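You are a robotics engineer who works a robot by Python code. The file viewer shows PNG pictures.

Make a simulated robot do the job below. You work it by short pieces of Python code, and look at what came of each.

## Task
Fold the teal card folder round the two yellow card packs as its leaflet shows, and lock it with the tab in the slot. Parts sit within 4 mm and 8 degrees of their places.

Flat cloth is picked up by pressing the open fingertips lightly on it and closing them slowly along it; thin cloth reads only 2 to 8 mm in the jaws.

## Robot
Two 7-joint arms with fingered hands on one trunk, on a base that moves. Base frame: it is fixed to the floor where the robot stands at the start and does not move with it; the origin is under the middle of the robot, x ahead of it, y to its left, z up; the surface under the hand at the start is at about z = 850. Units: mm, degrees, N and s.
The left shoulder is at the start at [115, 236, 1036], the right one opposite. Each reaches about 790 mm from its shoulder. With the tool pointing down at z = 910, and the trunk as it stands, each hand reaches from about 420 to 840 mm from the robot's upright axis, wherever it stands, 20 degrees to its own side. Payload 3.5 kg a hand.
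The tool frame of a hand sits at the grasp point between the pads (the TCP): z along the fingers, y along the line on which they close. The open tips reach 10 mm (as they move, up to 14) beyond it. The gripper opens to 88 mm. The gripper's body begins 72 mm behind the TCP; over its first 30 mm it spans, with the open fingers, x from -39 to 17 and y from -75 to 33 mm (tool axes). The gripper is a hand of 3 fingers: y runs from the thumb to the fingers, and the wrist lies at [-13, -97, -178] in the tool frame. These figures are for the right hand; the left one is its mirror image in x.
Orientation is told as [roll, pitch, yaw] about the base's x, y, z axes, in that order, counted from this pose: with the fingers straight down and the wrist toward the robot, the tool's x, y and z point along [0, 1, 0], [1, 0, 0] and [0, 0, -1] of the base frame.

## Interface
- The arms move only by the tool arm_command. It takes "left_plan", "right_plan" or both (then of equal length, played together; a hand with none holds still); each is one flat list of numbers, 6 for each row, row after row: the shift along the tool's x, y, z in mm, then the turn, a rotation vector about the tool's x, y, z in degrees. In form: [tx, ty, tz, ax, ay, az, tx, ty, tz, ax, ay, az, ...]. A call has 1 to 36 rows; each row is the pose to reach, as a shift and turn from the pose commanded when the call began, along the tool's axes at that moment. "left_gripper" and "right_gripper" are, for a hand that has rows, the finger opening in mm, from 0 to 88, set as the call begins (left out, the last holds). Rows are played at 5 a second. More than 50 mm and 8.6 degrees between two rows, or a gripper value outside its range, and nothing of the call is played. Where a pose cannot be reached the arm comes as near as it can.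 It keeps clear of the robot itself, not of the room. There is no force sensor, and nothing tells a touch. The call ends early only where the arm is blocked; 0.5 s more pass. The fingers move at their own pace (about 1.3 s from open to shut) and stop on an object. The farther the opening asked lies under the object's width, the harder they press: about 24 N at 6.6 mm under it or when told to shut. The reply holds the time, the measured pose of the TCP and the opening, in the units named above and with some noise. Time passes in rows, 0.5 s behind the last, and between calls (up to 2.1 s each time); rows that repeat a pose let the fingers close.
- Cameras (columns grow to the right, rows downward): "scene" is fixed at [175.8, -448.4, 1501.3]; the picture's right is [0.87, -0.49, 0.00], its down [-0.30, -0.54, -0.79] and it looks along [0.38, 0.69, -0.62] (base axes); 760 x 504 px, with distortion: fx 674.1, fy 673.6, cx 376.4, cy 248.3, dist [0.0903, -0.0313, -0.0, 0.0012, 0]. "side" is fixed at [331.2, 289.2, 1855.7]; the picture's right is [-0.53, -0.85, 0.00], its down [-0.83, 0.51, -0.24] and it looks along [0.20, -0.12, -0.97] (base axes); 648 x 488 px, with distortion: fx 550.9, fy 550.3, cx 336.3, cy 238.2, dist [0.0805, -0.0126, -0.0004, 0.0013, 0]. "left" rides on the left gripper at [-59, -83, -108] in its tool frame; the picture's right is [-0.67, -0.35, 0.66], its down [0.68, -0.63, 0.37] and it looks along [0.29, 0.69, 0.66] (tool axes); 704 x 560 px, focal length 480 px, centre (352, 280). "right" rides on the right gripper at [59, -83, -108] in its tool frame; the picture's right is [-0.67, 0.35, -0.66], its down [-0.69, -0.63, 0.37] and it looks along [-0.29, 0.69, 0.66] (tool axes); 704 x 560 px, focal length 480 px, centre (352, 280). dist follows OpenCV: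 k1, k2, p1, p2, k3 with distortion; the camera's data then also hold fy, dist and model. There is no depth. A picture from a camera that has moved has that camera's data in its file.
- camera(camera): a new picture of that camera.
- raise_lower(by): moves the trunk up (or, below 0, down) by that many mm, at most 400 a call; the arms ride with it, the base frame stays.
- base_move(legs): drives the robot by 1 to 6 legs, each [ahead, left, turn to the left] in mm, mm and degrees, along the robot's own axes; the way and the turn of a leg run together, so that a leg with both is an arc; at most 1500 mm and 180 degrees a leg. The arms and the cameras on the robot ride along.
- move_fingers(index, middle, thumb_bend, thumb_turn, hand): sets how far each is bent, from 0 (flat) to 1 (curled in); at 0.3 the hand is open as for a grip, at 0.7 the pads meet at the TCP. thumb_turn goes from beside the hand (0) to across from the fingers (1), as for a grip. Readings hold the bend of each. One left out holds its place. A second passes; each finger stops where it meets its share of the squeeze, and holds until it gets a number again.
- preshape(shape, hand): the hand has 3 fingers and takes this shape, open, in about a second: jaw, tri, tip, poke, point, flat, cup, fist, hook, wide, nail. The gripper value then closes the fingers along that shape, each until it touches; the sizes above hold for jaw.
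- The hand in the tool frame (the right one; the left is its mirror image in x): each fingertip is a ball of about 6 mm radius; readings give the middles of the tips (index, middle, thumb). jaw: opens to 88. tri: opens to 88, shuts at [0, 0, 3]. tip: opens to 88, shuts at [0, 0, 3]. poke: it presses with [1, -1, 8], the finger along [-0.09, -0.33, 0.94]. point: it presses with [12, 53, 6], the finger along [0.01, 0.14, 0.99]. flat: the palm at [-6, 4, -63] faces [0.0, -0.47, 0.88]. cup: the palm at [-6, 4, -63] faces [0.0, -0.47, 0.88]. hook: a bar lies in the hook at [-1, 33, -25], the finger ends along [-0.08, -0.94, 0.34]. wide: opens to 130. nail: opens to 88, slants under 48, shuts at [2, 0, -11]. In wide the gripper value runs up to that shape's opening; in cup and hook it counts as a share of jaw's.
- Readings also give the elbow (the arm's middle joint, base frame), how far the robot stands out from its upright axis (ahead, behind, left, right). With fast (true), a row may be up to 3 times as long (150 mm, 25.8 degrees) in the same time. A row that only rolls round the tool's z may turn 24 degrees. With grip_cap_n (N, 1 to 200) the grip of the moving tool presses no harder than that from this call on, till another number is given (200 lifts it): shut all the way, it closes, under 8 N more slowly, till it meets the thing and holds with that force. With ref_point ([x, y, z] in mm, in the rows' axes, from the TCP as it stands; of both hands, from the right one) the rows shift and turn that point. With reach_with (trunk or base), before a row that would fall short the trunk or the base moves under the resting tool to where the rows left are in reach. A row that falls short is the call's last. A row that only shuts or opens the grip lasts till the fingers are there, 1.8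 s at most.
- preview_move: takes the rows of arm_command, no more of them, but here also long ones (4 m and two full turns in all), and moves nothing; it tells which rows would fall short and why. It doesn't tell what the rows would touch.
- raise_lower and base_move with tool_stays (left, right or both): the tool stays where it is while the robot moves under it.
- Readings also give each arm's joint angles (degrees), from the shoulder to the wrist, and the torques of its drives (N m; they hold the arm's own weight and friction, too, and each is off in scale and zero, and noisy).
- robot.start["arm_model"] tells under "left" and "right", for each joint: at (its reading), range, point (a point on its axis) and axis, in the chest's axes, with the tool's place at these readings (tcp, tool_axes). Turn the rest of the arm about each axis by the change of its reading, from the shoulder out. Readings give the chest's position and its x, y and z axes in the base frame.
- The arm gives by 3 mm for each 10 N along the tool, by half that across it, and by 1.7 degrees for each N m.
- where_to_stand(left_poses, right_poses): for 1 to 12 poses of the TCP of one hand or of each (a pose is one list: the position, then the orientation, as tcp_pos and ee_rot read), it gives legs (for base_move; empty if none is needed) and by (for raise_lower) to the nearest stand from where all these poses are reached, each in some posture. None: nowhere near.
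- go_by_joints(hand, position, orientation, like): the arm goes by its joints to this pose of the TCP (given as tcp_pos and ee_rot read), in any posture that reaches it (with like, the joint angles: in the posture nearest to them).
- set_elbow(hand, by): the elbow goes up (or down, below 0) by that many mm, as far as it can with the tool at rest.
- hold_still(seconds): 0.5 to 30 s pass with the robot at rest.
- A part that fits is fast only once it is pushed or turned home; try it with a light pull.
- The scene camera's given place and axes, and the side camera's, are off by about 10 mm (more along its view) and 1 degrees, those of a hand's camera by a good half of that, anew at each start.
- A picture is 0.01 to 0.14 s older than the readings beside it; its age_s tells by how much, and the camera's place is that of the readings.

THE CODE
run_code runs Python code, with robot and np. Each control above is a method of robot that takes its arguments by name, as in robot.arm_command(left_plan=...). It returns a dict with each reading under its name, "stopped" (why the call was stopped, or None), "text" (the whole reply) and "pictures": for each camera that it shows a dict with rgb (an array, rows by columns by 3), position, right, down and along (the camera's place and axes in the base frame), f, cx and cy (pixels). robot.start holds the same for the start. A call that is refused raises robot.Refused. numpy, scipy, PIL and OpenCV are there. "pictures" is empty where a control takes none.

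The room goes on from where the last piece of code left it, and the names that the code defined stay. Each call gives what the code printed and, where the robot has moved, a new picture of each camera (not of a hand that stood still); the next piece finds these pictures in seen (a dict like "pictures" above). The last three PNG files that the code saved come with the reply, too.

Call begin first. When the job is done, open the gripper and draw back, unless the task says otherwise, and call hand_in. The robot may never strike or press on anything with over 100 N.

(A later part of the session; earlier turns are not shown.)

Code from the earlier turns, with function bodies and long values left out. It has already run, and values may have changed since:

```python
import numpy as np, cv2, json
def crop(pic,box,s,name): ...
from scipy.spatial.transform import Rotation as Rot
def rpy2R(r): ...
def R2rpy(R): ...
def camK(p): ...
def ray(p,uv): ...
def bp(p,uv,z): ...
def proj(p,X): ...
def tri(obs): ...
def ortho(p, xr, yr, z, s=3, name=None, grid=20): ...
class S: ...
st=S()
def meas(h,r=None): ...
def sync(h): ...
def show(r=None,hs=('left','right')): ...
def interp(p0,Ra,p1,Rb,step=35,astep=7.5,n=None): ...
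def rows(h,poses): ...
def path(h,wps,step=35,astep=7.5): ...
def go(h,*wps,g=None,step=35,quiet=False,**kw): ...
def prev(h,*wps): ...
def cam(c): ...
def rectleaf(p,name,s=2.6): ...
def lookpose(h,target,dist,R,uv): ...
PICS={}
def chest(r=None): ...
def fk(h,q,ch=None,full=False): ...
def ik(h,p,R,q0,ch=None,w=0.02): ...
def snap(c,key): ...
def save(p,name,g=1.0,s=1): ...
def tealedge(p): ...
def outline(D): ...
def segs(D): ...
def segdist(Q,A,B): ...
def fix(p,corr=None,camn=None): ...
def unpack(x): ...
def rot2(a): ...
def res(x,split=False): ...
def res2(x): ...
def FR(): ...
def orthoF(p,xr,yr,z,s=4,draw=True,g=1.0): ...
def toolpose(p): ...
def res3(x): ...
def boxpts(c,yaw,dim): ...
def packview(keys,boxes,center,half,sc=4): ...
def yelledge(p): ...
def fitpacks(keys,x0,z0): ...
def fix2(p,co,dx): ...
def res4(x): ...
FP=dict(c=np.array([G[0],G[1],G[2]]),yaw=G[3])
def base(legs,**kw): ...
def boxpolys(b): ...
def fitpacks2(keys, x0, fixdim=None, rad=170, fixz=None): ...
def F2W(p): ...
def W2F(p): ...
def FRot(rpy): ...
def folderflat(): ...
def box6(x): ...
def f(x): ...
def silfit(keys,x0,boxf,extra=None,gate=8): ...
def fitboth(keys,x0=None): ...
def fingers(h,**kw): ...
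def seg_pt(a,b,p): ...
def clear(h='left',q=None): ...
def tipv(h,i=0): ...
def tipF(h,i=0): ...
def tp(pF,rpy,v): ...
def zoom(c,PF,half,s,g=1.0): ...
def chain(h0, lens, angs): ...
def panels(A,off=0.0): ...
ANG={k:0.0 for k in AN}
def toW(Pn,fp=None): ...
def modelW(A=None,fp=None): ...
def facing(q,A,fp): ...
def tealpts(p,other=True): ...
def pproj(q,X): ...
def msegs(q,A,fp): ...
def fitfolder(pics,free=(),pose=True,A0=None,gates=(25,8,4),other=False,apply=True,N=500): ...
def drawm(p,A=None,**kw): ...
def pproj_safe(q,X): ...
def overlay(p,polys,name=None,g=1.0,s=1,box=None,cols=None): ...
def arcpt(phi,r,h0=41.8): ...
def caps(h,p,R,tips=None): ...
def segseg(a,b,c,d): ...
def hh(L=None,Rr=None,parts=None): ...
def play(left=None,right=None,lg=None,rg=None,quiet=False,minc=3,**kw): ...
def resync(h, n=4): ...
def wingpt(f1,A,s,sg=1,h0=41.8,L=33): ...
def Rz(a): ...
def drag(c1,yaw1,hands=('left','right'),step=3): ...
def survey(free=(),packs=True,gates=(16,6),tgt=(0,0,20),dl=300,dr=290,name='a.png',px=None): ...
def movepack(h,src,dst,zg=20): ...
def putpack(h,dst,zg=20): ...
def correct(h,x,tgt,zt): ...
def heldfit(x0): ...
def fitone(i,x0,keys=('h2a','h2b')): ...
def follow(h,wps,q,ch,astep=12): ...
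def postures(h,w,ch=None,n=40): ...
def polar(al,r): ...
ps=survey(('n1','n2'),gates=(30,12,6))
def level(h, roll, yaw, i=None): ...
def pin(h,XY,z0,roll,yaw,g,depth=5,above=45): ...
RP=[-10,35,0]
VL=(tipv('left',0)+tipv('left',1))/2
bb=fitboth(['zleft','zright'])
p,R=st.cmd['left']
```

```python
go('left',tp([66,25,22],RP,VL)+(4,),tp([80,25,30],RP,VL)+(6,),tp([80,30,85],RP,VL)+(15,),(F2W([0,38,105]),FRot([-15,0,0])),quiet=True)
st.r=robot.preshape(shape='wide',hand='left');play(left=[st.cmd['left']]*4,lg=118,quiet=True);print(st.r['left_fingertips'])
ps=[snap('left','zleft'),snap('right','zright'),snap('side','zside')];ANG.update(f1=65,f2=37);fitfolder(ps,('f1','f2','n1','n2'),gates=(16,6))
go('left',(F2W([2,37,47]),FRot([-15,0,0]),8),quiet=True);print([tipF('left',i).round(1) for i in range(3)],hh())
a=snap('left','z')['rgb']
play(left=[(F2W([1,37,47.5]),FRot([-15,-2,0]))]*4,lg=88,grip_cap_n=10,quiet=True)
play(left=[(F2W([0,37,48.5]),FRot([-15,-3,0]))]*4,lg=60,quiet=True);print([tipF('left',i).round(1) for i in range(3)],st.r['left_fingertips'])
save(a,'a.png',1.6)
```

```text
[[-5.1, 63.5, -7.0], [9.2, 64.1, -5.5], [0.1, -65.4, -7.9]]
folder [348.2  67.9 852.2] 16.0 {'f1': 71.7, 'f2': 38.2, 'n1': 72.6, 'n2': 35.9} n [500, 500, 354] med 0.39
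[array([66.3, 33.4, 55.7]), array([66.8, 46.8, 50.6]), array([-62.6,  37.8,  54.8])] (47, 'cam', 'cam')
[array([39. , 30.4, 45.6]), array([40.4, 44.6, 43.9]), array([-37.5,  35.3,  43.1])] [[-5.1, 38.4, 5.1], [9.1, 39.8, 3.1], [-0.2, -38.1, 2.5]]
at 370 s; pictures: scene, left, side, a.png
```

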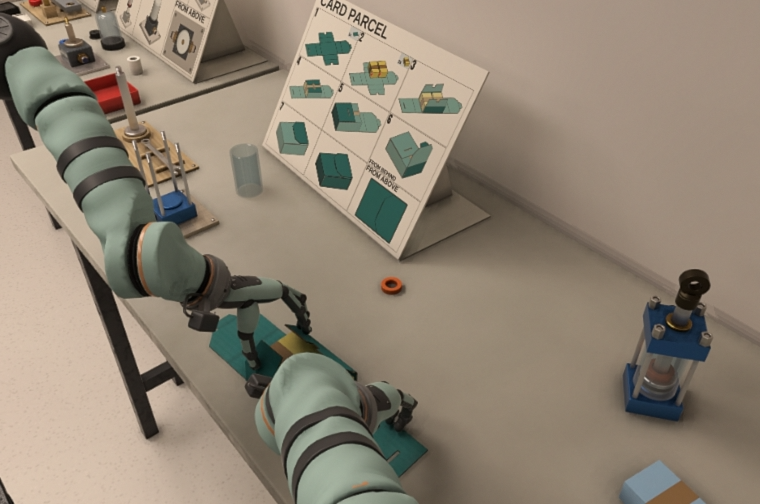

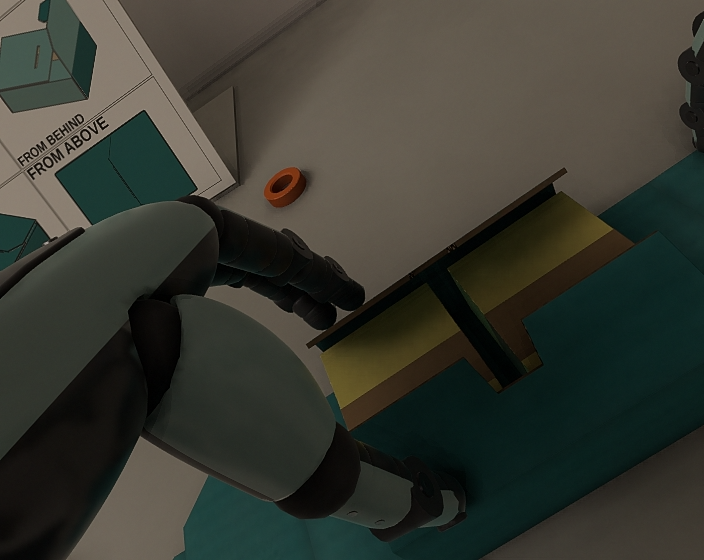

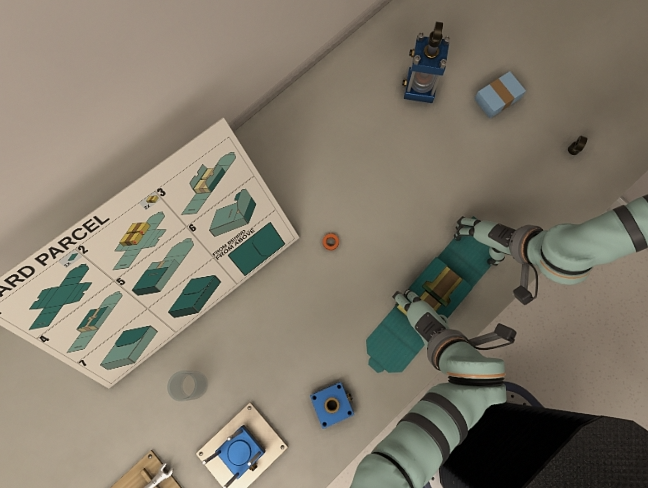

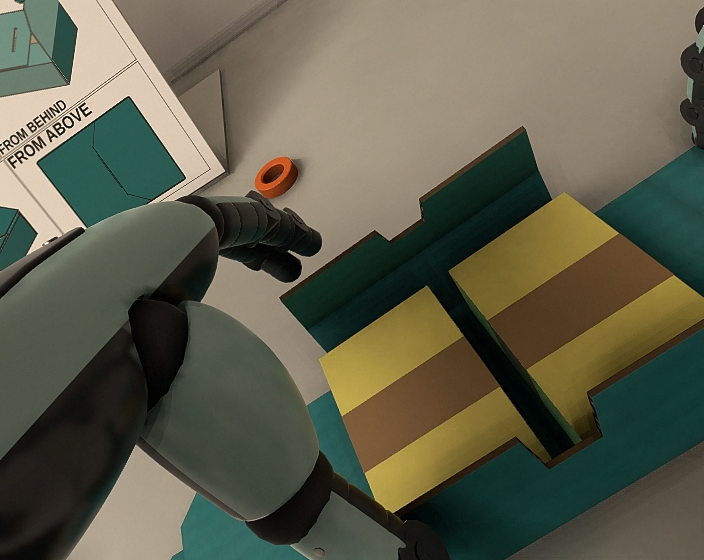

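```python
play(left=[(F2W([0,37.5,48.5]),FRot([-15,-3,0]))]*4,lg=44,quiet=True);print([tipF('left',i).round(1) for i in range(3)],st.r['left_fingertips'])
t0=np.array(st.r['left_joint torques'])
R,low=level('left',-15,0);print(R2rpy(FR().T@R),low)
for z in(41,39,37,35):
    go('left',(F2W([0,37.5,z-low]),R,1),quiet=True);print(z,[tipF('left',i).round(1).tolist() for i in range(3)],np.array(st.r['left_joint torques'])-t0)
go('right',(st.cmd['right'][0]+[0,0,8],None,3),(st.cmd['right'][0]+[0,0,60],None,15),quiet=True)
pr,Rr=lookpose('right',F2W([0,-20,25]),250,FRot([35,0,20]),(180,230));go('right',(pr,Rr),quiet=True)
ps=[snap('left','zleft'),snap('right','zright'),snap('side','zside'),snap('scene','zscene')];ANG.update(f1=93,f2=88,n1=93,n2=88);fitfolder(ps,('f1','f2','n1','n2'),gates=(10,5),other=True)
save(np.hstack([drawm(ps[0]),drawm(ps[1])]),'a.png')
```

```text
[array([31.4, 32.4, 46.9]), array([35.8, 44.6, 45.1]), array([-30.3,  35. ,  43.7])] [[-3.6, 30.6, 3.4], [8.7, 35.0, 2.2], [-0.6, -31.2, 2.7]]
[-15.   -1.7   0.5] -3.371827593448724
41 [[26.8, 31.6, 45.7], [27.0, 44.8, 41.0], [-23.4, 35.2, 43.7]] [-1.7 -0.7 -1.   0.8  0.3  0.1 -0. ]
39 [[28.9, 31.2, 41.8], [27.2, 44.1, 39.2], [-24.8, 34.3, 41.0]] [-3.2 -1.9 -1.7  0.6  0.5  0.3 -0.1]
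37 [[28.6, 31.7, 41.4], [26.9, 44.6, 38.8], [-24.6, 35.2, 40.5]] [-4.2 -1.  -2.8  1.4  0.9  0.2 -0.1]
35 [[28.8, 31.7, 40.9], [26.8, 44.3, 38.6], [-24.2, 35.5, 39.7]] [-6.6 -2.1 -4.   1.7  1.6  0.6 -0.1]
folder [349.1  69.5 852.2] 15.7 {'f1': 87.7, 'f2': 94.9, 'n1': 101.1, 'n2': 81.8} n [500, 500, 500, 500] med 0.42
at 379 s; pictures: scene, right, left, side, a.png
```

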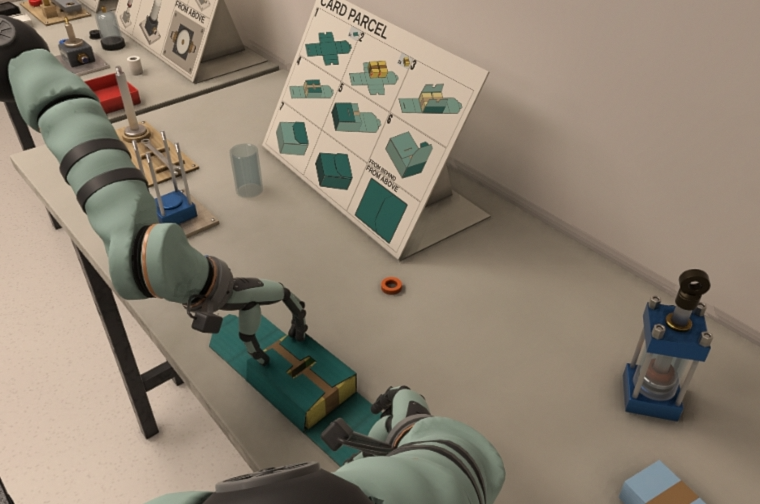

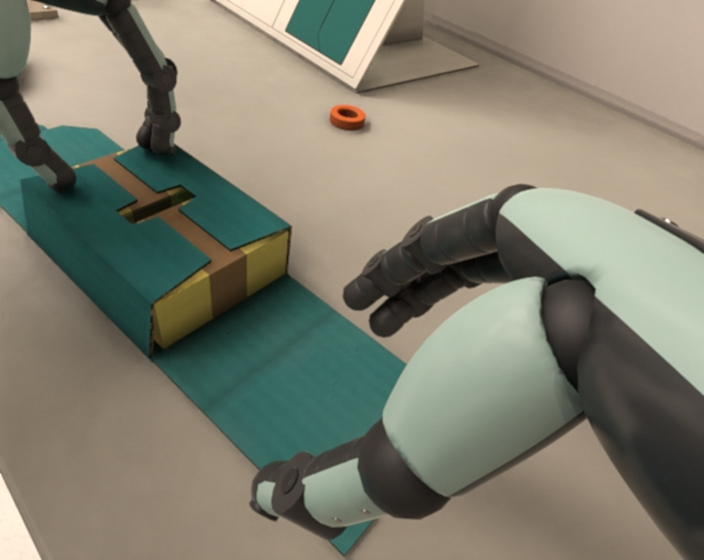

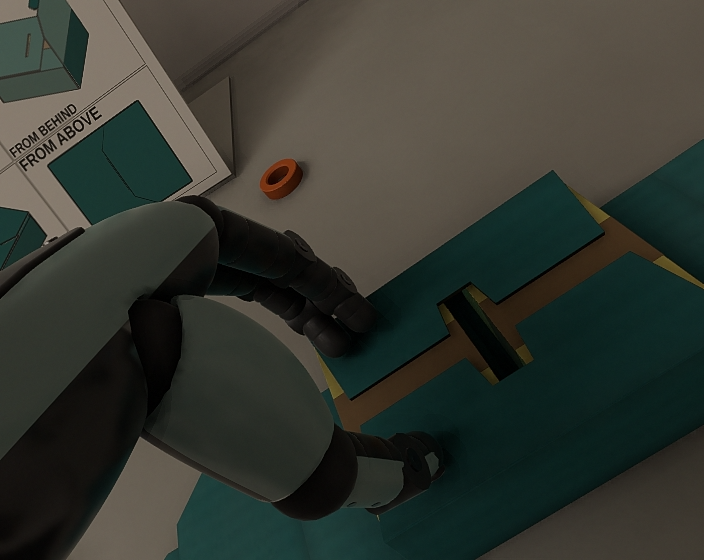

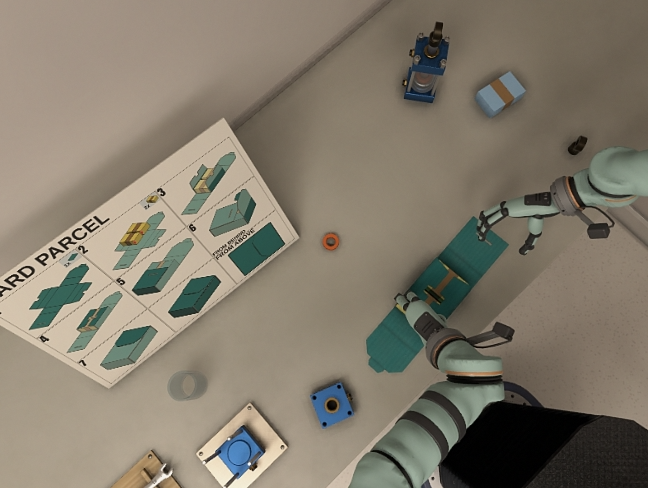

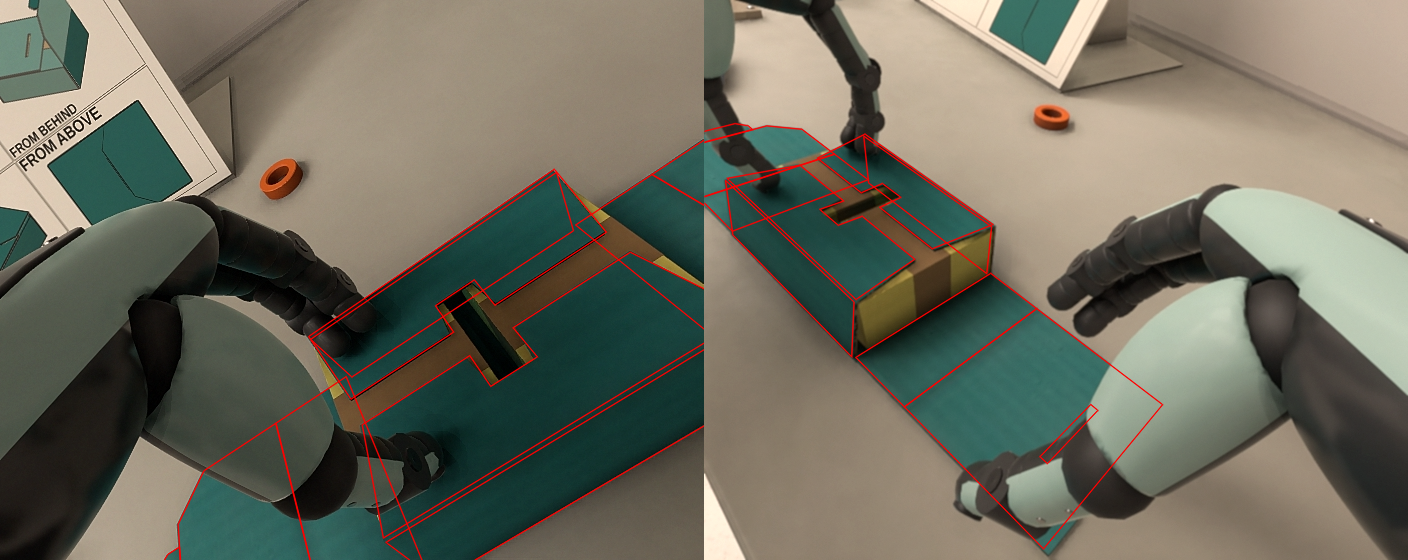

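```python
def boxstate(free=('f1','f2','n1','n2'),gates=(10,5),cams=('left','right','side','scene'),pose=True):
    ps=[snap(c,'z'+c) for c in cams];fitfolder(ps,free,gates=gates,other=True,pose=pose);return ps
p,R=st.cmd['left'];go('left',(p+FR()@[-4,0,0.5],R,1),quiet=True);print([tipF('left',i).round(1).tolist() for i in range(3)],np.array(st.r['left_joint torques'])-t0)
ps=boxstate();save(np.hstack([drawm(ps[1],s=2,box=(0,100,350,400)),orthoF(ps[0],(-60,60),(-70,60),30.5,5,False,1.6)]),'a.png')
```

```text
[[25.4, 29.1, 41.6], [25.8, 42.5, 39.2], [-27.6, 32.5, 40.4]] [-5.6 -2.9 -3.3  2.5  1.4  1.  -0.1]
folder [349.1  68.7 852.2] 15.8 {'f1': 86.2, 'f2': 96.4, 'n1': 98.4, 'n2': 83.5} n [500, 500, 500, 500] med 0.43
at 380 s; pictures: scene, side, a.png
```

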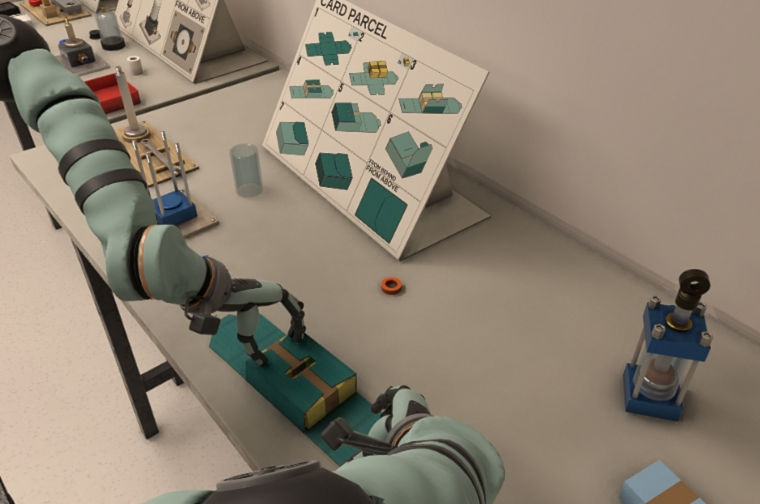

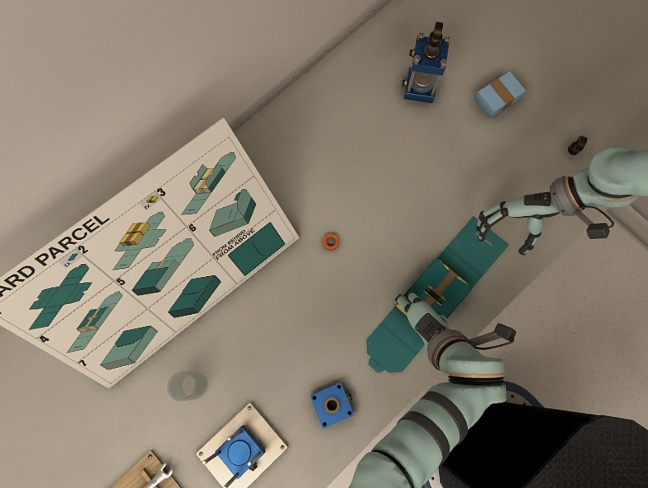

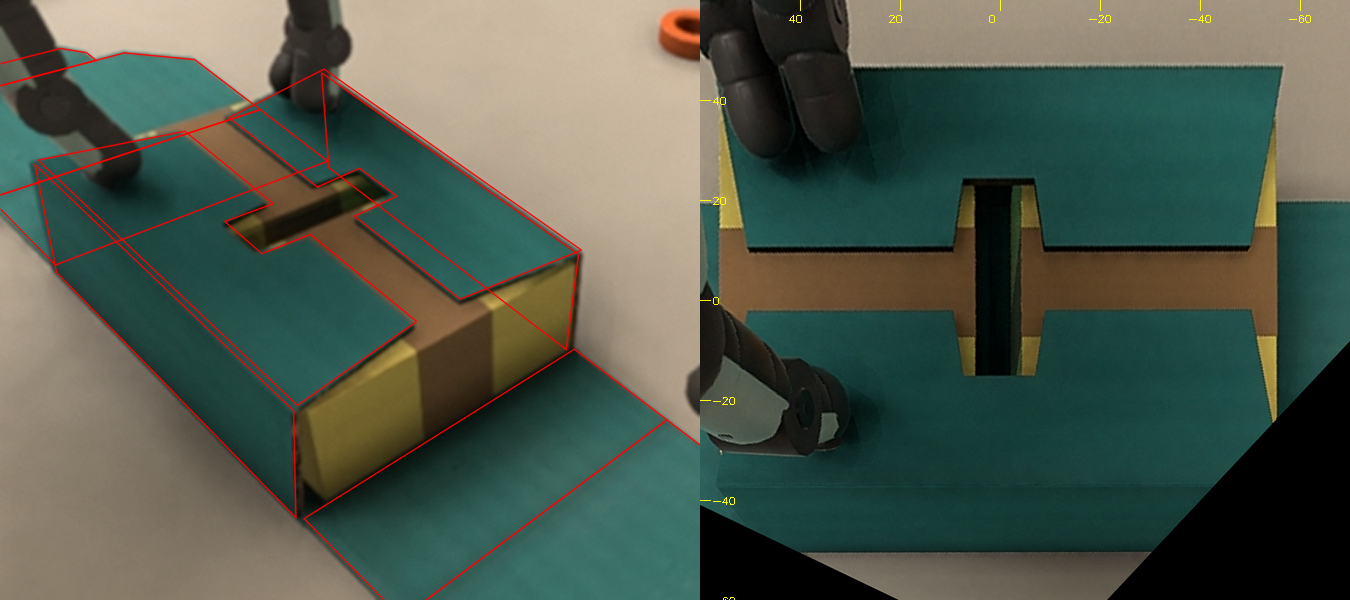

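```python
for d in([-2,0,1.5],[-2,0,0]):
    p,R=st.cmd['left'];go('left',(p+FR()@d,R,1),quiet=True);print([tipF('left',i).round(1).tolist() for i in range(3)],np.array(st.r['left_joint torques'])-t0)
    ps=boxstate()
    if ANG['n1']-ANG['f1']<3: break
save(np.hstack([drawm(ps[1],s=2,box=(0,100,350,400)),orthoF(ps[0],(-60,60),(-70,60),30.5,5,False,1.6)]),'a.png')
```

```text
[[22.9, 32.0, 42.4], [23.6, 45.5, 40.9], [-30.2, 35.5, 41.4]] [-4.2 -3.7 -2.   2.4  1.3  1.  -0. ]
folder [348.6  68.7 852.2] 15.8 {'f1': 89.0, 'f2': 93.6, 'n1': 92.2, 'n2': 87.3} n [500, 500, 500, 500] med 0.38
[[21.9, 30.4, 43.1], [24.1, 43.7, 40.5], [-31.1, 34.0, 42.1]] [-4.1 -3.8 -2.   2.4  1.3  1.1 -0. ]
folder [349.2  68.4 852.2] 15.7 {'f1': 90.1, 'f2': 92.6, 'n1': 89.0, 'n2': 88.6} n [500, 500, 500, 500] med 0.4
at 382 s; pictures: scene, left, side, a.png
```

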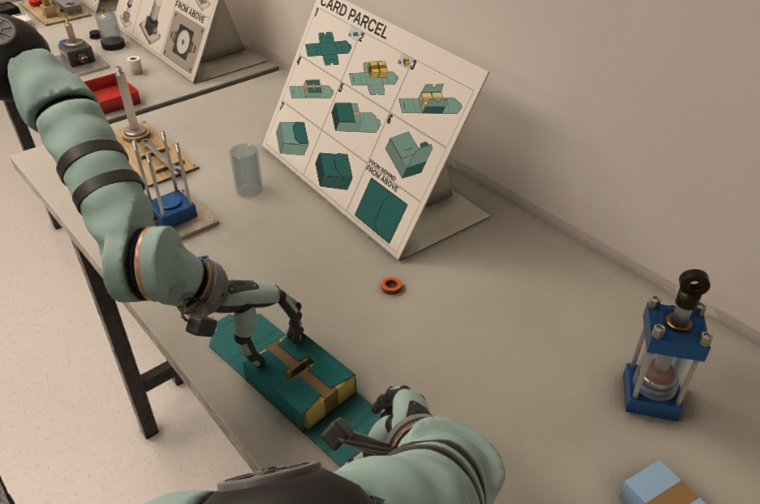

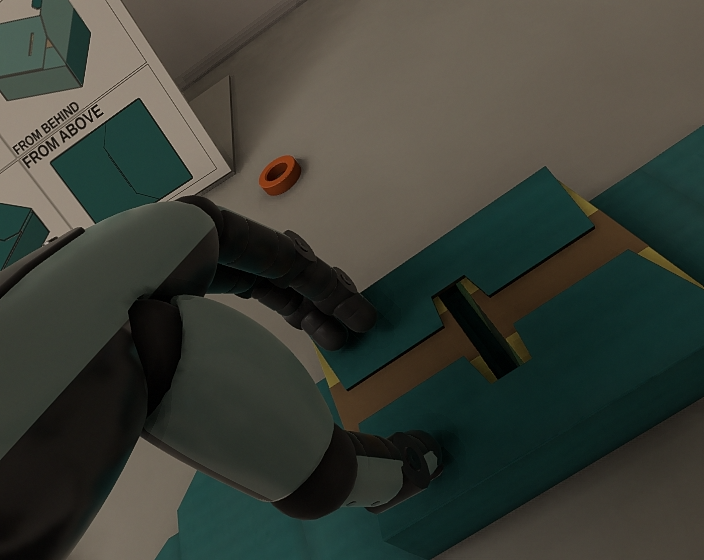

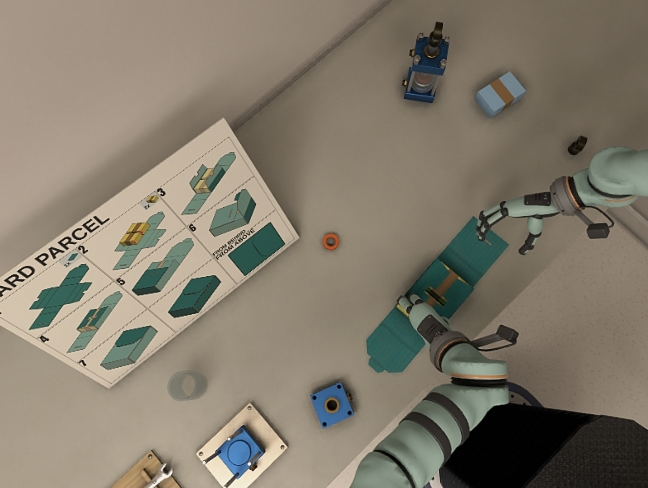

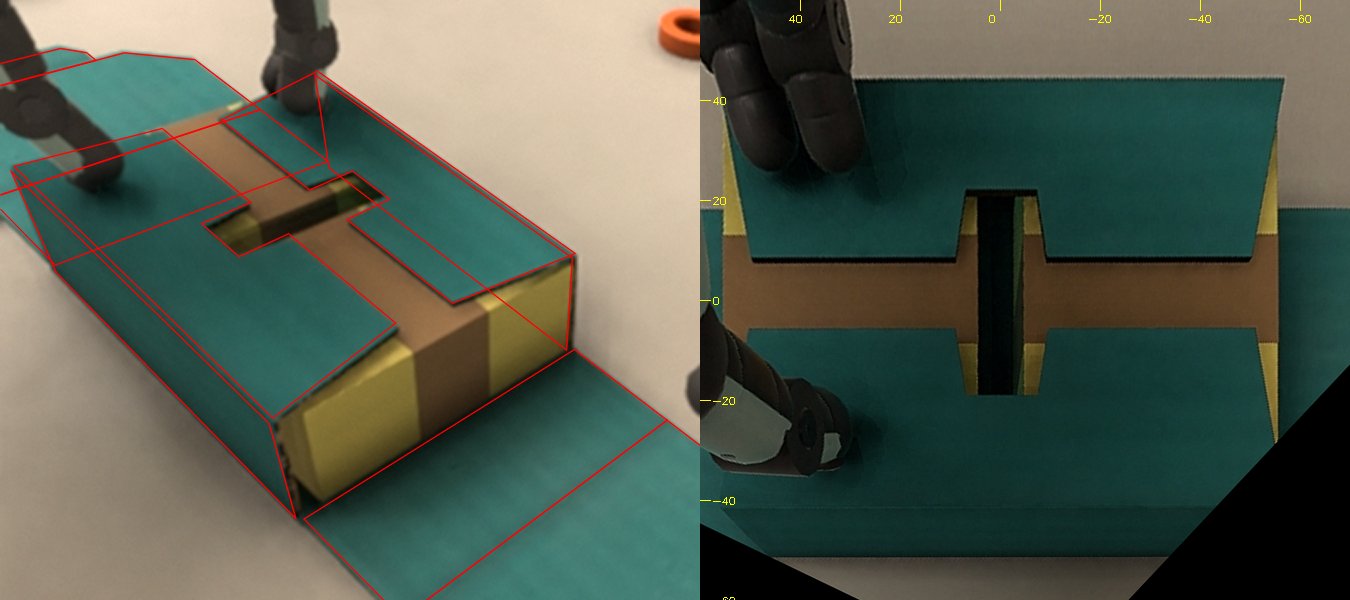

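```python
p,R=st.cmd['left'];print(st.r['left_fingertips'],st.r['left_finger_gap'])
play(left=[(p,R)]*3,lg=40,quiet=True);print([tipF('left',i).round(1).tolist() for i in range(3)],np.array(st.r['left_joint torques'])-t0,st.r['left_fingertips'])
ps=boxstate()
save(np.hstack([drawm(ps[1],s=2,box=(0,100,350,400)),orthoF(ps[0],(-60,60),(-70,60),30,5,False,1.6)]),'a.png')
```

```text
[[-4.6, 27.5, 4.3], [8.9, 29.8, 3.6], [-0.5, -25.5, 2.3]] 42.3
[[18.3, 29.9, 41.6], [19.3, 43.2, 39.7], [-29.2, 35.1, 40.6]] [-4.4 -2.5 -2.7  1.8  1.1  0.5 -0. ] [[-5.0, 24.3, 4.1], [8.3, 25.5, 2.6], [0.5, -23.1, 1.9]]
folder [348.9  68.7 852.2] 15.8 {'f1': 93.1, 'f2': 90.1, 'n1': 85.2, 'n2': 92.0} n [500, 500, 500, 500] med 0.46
at 383 s; pictures: scene, left, side, a.png
```

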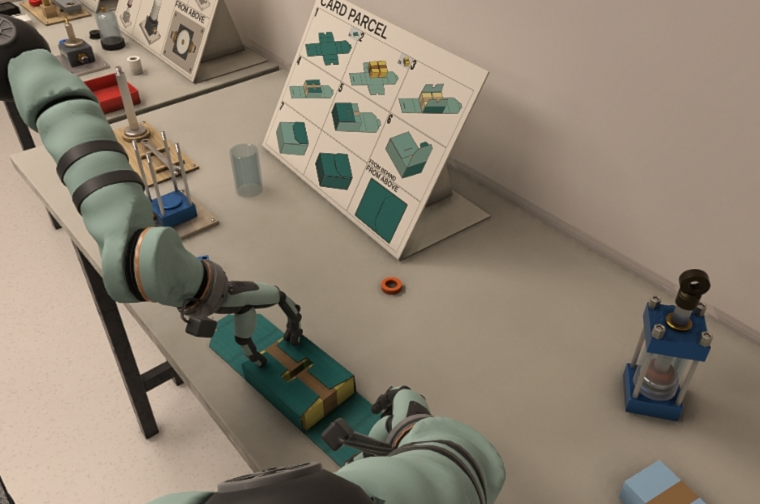

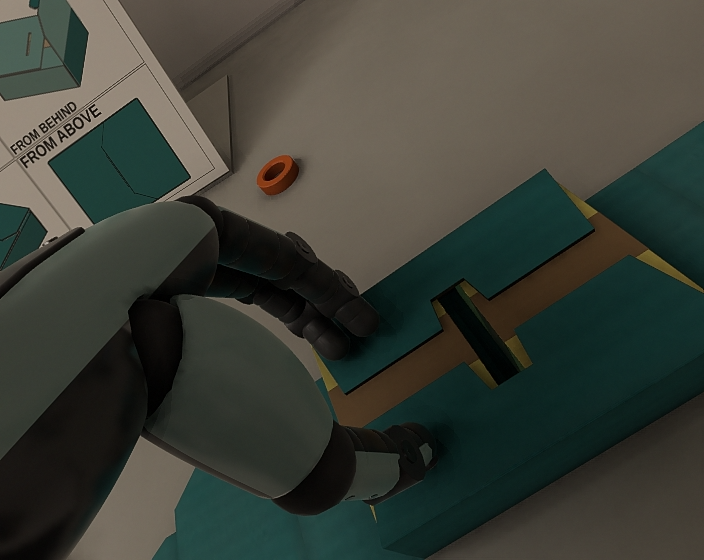

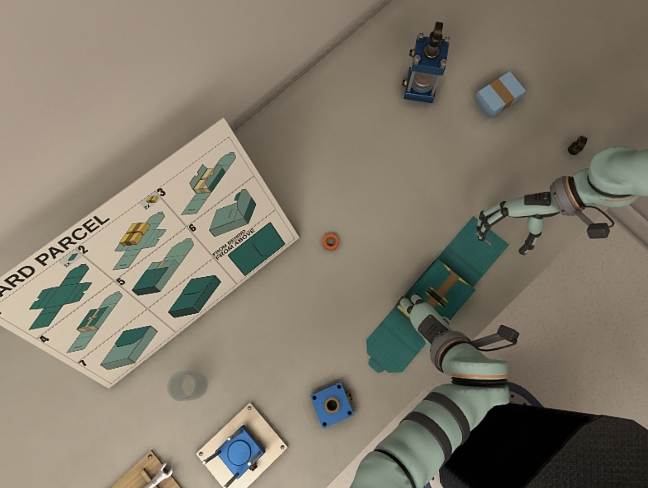

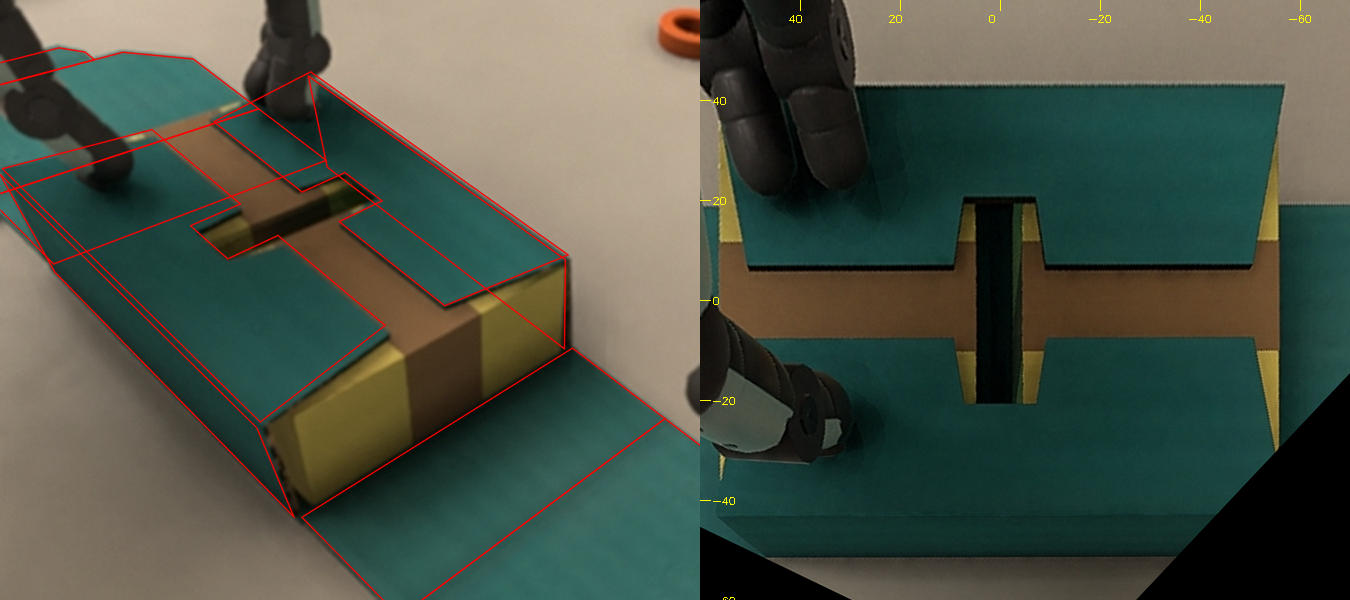

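```python
p,R=st.cmd['left'];go('left',(p+FR()@[3,0,0],R,1),(p+FR()@[3.5,0,-3],R,1),quiet=True);print([tipF('left',i).round(1).tolist() for i in range(3)],np.array(st.r['left_joint torques'])-t0)
ps=boxstate()
go('right',(F2W([0,-150,110]),FRot([0,0,-30])),(F2W([0,-160,70]),FRot([0,0,-90])),quiet=True)
st.r=robot.preshape(shape='nail',hand='right');play(right=[st.cmd['right']]*6,rg=20,quiet=True);print(st.r['right_fingertips'])
fingers('right',thumb_bend=0.0,thumb_turn=0.0);st.r=robot.hold_still(seconds=8);print(st.r['right_fingertips'],st.r['right_bend'],st.r['right_joint angles'],hh())
```

```text
!! off by left [ 1.8 -0.2  6.9]
[[22.9, 31.2, 43.8], [19.9, 44.9, 40.8], [-28.8, 33.8, 40.9]] [-7.6 -2.  -5.3  0.9  1.5  0.3 -0.2]
folder [348.6  69.8 852.2] 15.7 {'f1': 94.0, 'f2': 88.6, 'n1': 85.1, 'n2': 98.5} n [500, 500, 500, 500] med 0.56
!! ['right hand out of reach, approached as far as the arm can: row 3 (row 3: joint 3, 5 at its end (1 is at the shoulder); short by 5.0 mm and 5.0 degrees)']
!! off by right [-21.1   8.9   3.4]
!! off by right [-21.2   8.7   3.5]
[[1.3, 16.2, -9.6], [-7.0, -3.3, -40.0], [1.0, -17.2, -11.9]]
right {'thumb_bend': 0.0, 'thumb_turn': 0.0} [[1.3, 16.2, -9.6], [-7.0, -3.3, -40.0], [7.3, -38.8, 0.2]] [0.71, 0.93, 0.38, 0.99] None
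[[1.3, 16.2, -9.6], [-7.0, -3.3, -40.0], [89.9, -38.9, -75.3]] [0.71, 0.93, 0.0, 0.04] [131.0, 69.7, -147.9, 113.4, -149.4, -4.0, -57.9] (71, 'cam', 'wrist')
at 398 s; pictures: scene, right, side
```

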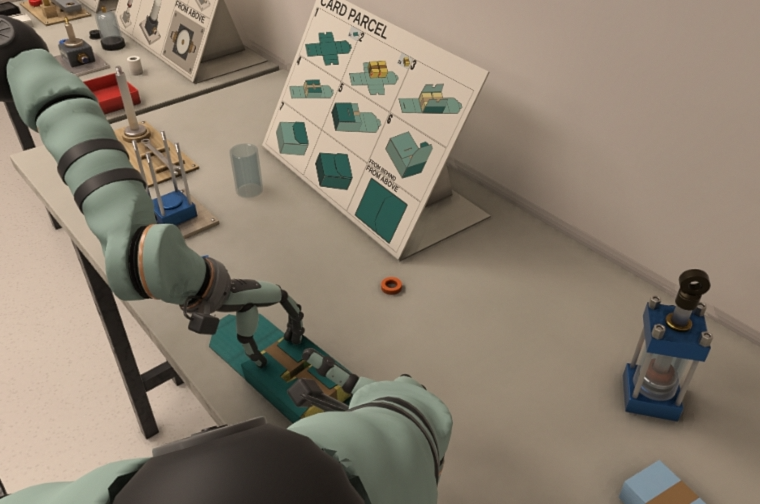

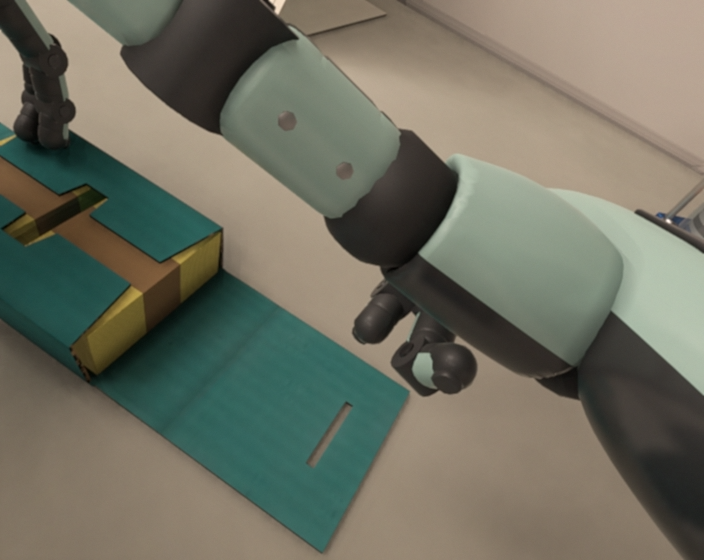

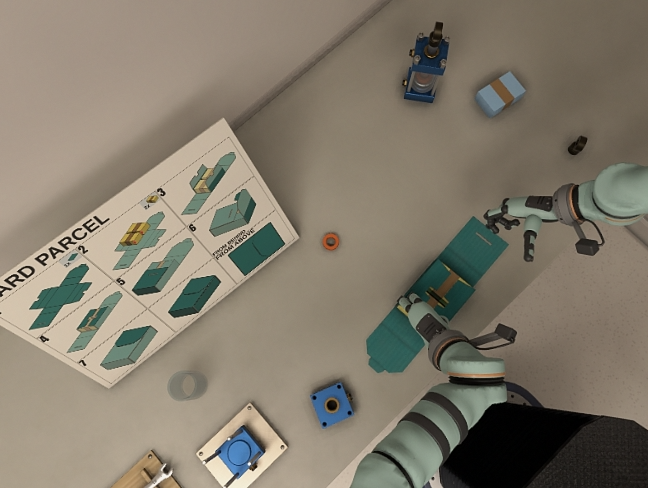

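```python
sync('right');q0=np.array(st.r['right_joint angles']);print(W2F(st.cmd['right'][0]),R2rpy(FR().T@st.cmd['right'][1]))
tg=(F2W([0,-190,120]),FRot([0,0,-40]))
q1,e=ik('right',*tg,np.array([119,57,-104,111,-136,100,-90.]));print(q1,e)
for k in np.linspace(0,1,7):
    p,R=fk('right',q0+(q1-q0)*k);print(W2F(p),R2rpy(FR().T@R),hh(None,(p,R)))
```

```text
[ -18.  -145.8   73.5] [26.9  2.6  8.4]
[ 116.    68.5 -107.   115.3 -139.    90.6  -97.4] 0.0030734820152478713
[ -22.5 -147.5   76.2] [26.9  2.4  8.4] (88, 'cam', 'th')
[   9.9 -149.2   83.6] [22.4 -1.9  0.1] (91, 'cam', 'th')
[  31.4 -155.9   92.1] [18.3 -4.6 -8.2] (95, 'cam', 'cam')
[  41.1 -165.6  100.2] [ 14.3  -5.8 -16.5] (90, 'cam', 'cam')
[  38.7 -176.1  107.4] [ 10.   -5.4 -24.6] (89, 'cam', 'cam')
[  24.7 -184.9  113.7] [  5.3  -3.4 -32.4] (90, 'cam', 'cam')
[   0. -190.  120.] [ -0.  -0. -40.] (91, 'cam', 'cam')
at 398 s; pictures: none, as the robot has not moved
```

```python
def joints(h,tg,like):
    r=robot.go_by_joints(hand=h,position=[float(v) for v in tg[0]],orientation=[float(v) for v in R2rpy(tg[1])],like=[float(v) for v in like]);st.r=r
    print(r['stopped'],r[h+'_joint angles'],meas(h)[0]-tg[0]);sync(h);return r
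joints('right',tg,q1)
go('right',(F2W([0,-175,80]),FRot([0,0,-90])));resync('right',6)
VR=tipv('right').copy()
RP=FR()@Rz(-90)@rpy2R([0,0,0])
go('right',tp([0,-182,20],RP,VR)+(15,),quiet=True)
ps=boxstate();print(hh());save(drawm(ps[1]),'a.png')
```

```text
None [114.3, 69.4, -105.9, 116.1, -140.3, 90.7, -97.3] [ 1.3 -0.3 -0.3]
t 402.8 stopped None
  right [396.4, -98.9, 933.8] [-0.4, 0.0, -74.5] gap 107.2 cmd [396.1 -98.7 932.2] [  0.    0.  -74.3] J [110.7, 50.4, -106.7, 96.2, -132.2, 117.5, -70.5]
folder [349.6  71.3 852.2] 16.3 {'f1': 93.8, 'f2': 88.5, 'n1': 79.0, 'n2': 91.4} n [500, 500, 387, 207] med 0.31
(50, 'cam', 'wrist')
at 408 s; pictures: scene, right, side, a.png
```

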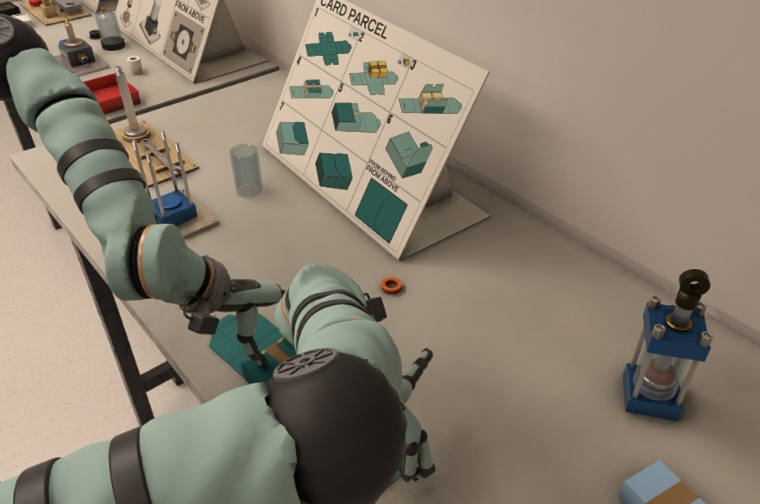

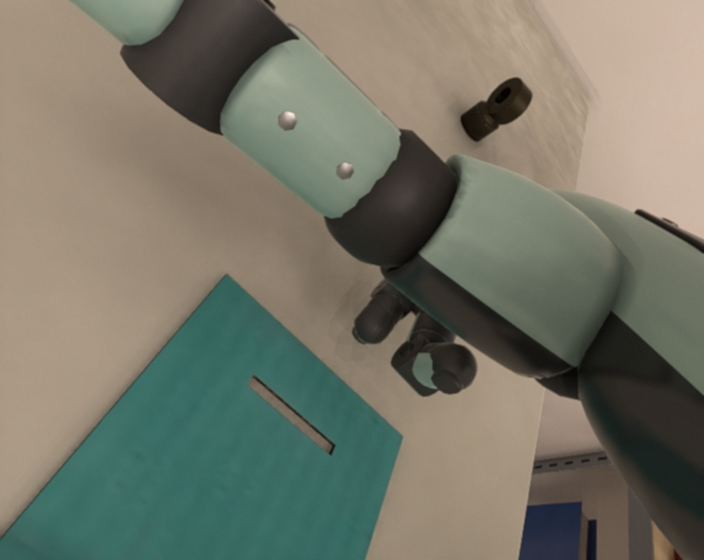

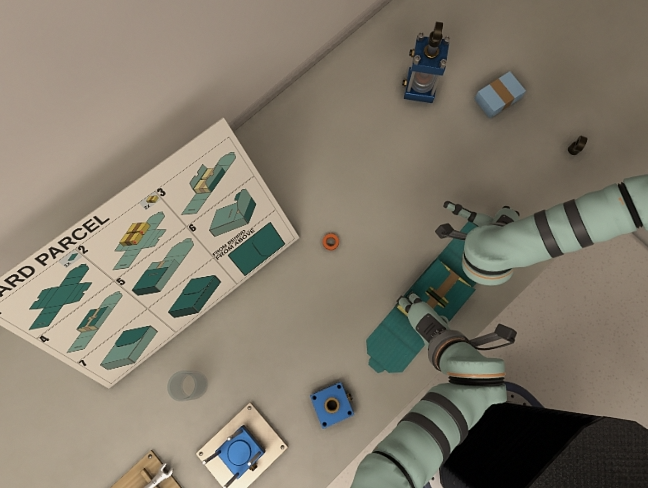

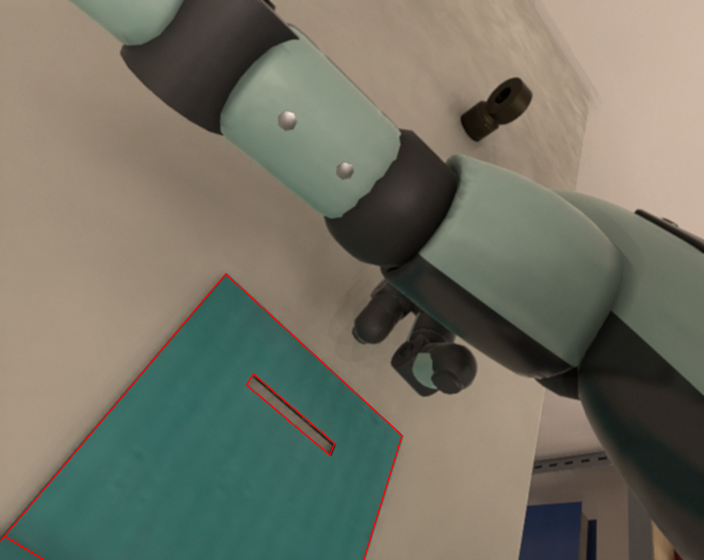

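```python
ANG.update(n1=86,n2=95)
RP=FRot([0,6,-90]);tq=np.array(st.r['right_joint torques'])
go('right',tp([0,-181,7],RP,VR)+(5,),tp([0,-181,2.2],RP,VR)+(1.5,),quiet=True);print(tipF('right'),tipv('right'),np.array(st.r['right_joint torques'])-tq)
for Y in(-172,-168):
    go('right',tp([0,Y,2.5],RP,VR)+(2,),quiet=True);print(Y,tipF('right'),tipv('right'),np.array(st.r['right_joint torques'])-tq)
p=snap('right','z');save(drawm(p,s=2,box=(150,200,500,480)),'a.png');print(np.array(st.r['left_joint torques'])-t0,[tipF('left',i).round(1).tolist() for i in range(3)])
```

```text
[   0.8 -179.7    4.4] [  1.3  15.7 -11.2] [-0.8 -1.4  0.3  0.2  0.1 -0.1  0. ]
-172 [   0.7 -177.8    4.9] [ 1.6 19.7 -9.7] [-0.6 -5.4  1.7  1.6  1.  -0.4 -0.2]
-168 [  -0.3 -177.6    4.1] [ 1.  22.5 -8.6] [-1.4 -5.9  1.7  2.9  1.7 -0.5 -0.1]
[-6.6 -3.1 -4.5  1.6  1.3  0.7 -0.1] [[21.1, 28.9, 43.7], [18.4, 42.4, 40.2], [-30.3, 32.1, 40.2]]
at 411 s; pictures: scene, right, side, a.png
```

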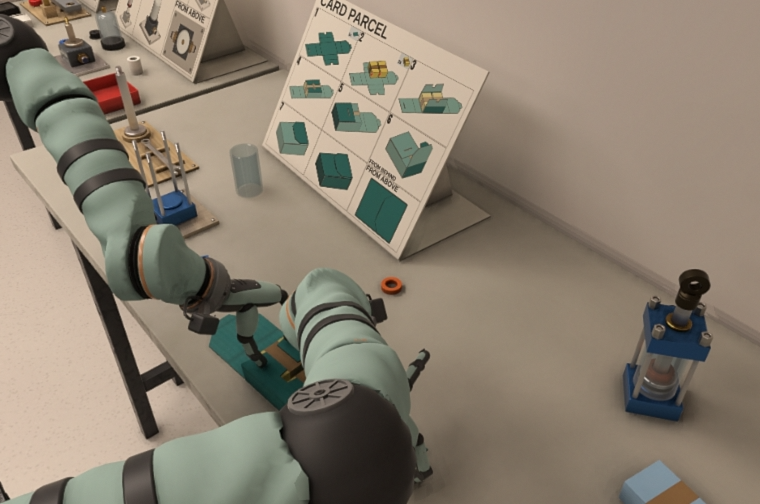

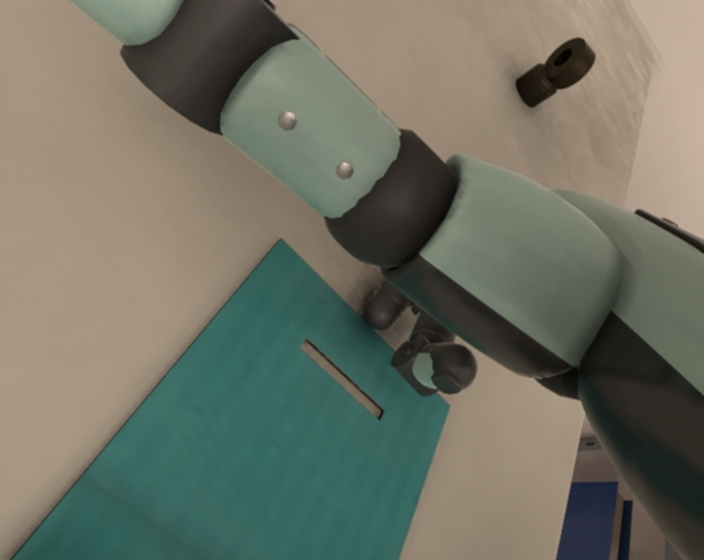

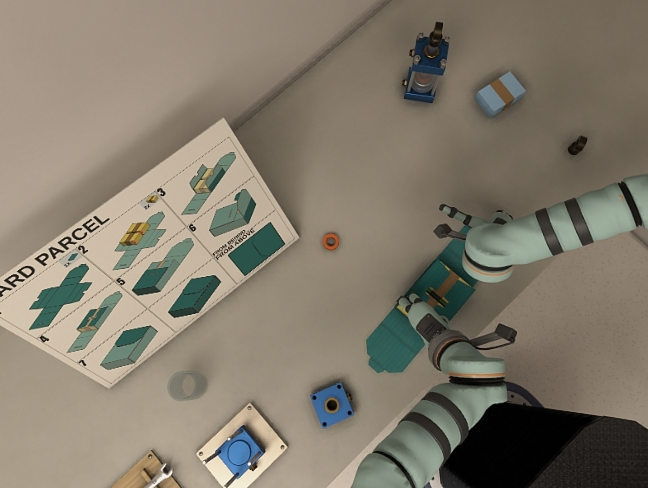

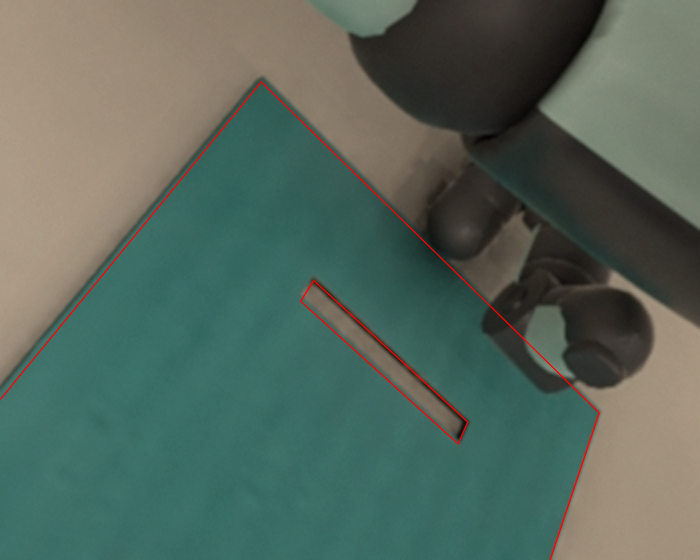

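```python
ps=[]
for th,pre in((2,8),(4.5,8.2),(8,8.5),(12,8.5),(17,8.5),(22,8.5),(28,8.2),(34,8),(40,7.7),(46,7.4),(52,7),(58,6.6),(64,6.3),(70,6),(75,5.8)):
    e=arcpt(th,80-pre,92.5)+[3,5];ps.append(tp([0,-e[0],e[1]],RP,VR))
print(min(hh(None,w) for w in ps))
play(right=ps,quiet=True);print(tipF('right'),tipv('right'),np.array(st.r['right_joint torques'])-tq)
```

```text
(46, 'cam', 'wrist')
[  -0.8 -129.6   76.4] [ 0.5 29.5 -8.6] [-2.7 -4.7  0.2  1.8  1.8 -0.1 -0.1]
at 415 s; pictures: scene, right, side
```

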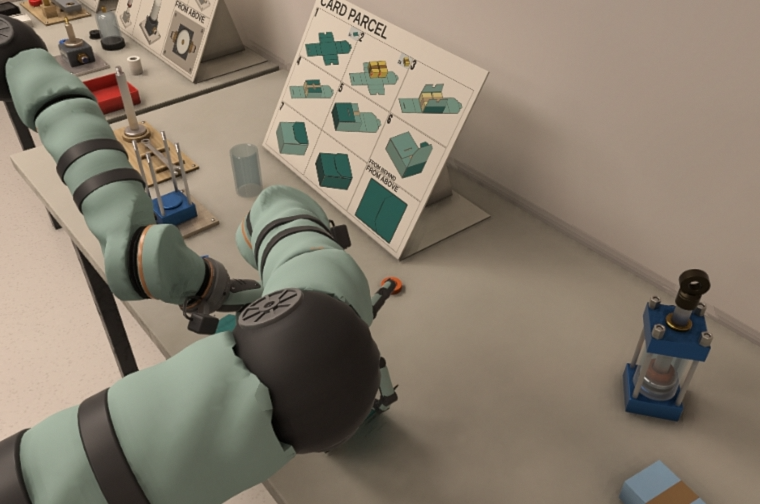

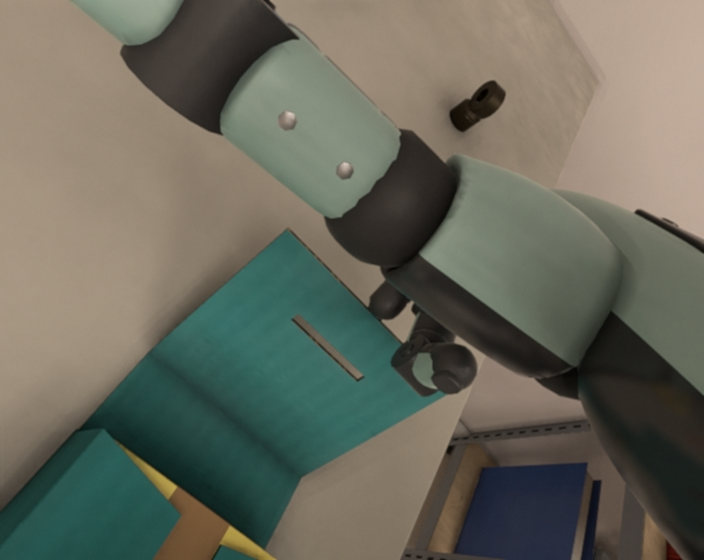

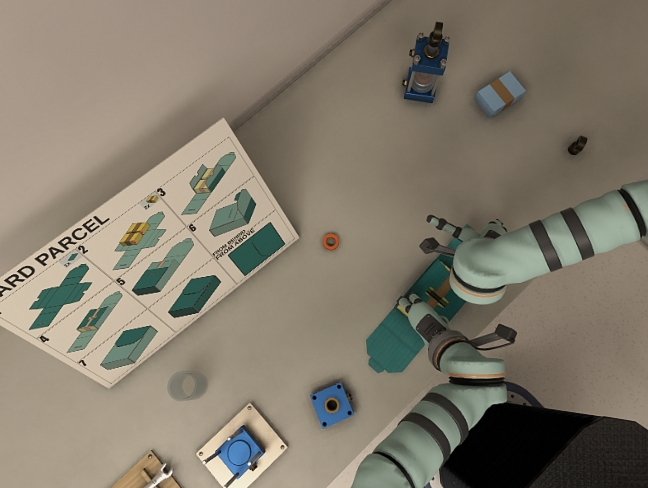

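```python
p,R=st.cmd['right']
go('right',(p+FR()@[0,-10,3],R,2),(p+FR()@[0,-22,12],R,3),(p+FR()@[15,-45,35],FRot([0,0,-90]),10),quiet=True)
st.r=robot.preshape(shape='hook',hand='right');st.r=robot.hold_still(seconds=2);print(st.r['right_fingertips'])
ANG.update(s1=0,s2=42);ps=boxstate(('s2',),gates=(30,12,5));fitfolder(ps,('s1','s2'),gates=(8,4),other=True)
save(np.hstack([drawm(ps[0]),drawm(ps[1])]),'a.png')
```

```text
[[7.0, 28.1, -13.8], [-8.5, 31.6, -9.4], [41.3, 40.2, -34.3]]
folder [349.6  70.4 852.2] 16.9 {'s2': 38.9} n [500, 500, 391, 78] med 0.73
folder [349.2  69.7 852.2] 16.4 {'s1': -3.1, 's2': 40.6} n [500, 500, 396, 90] med 0.51
at 422 s; pictures: scene, right, side, a.png
```

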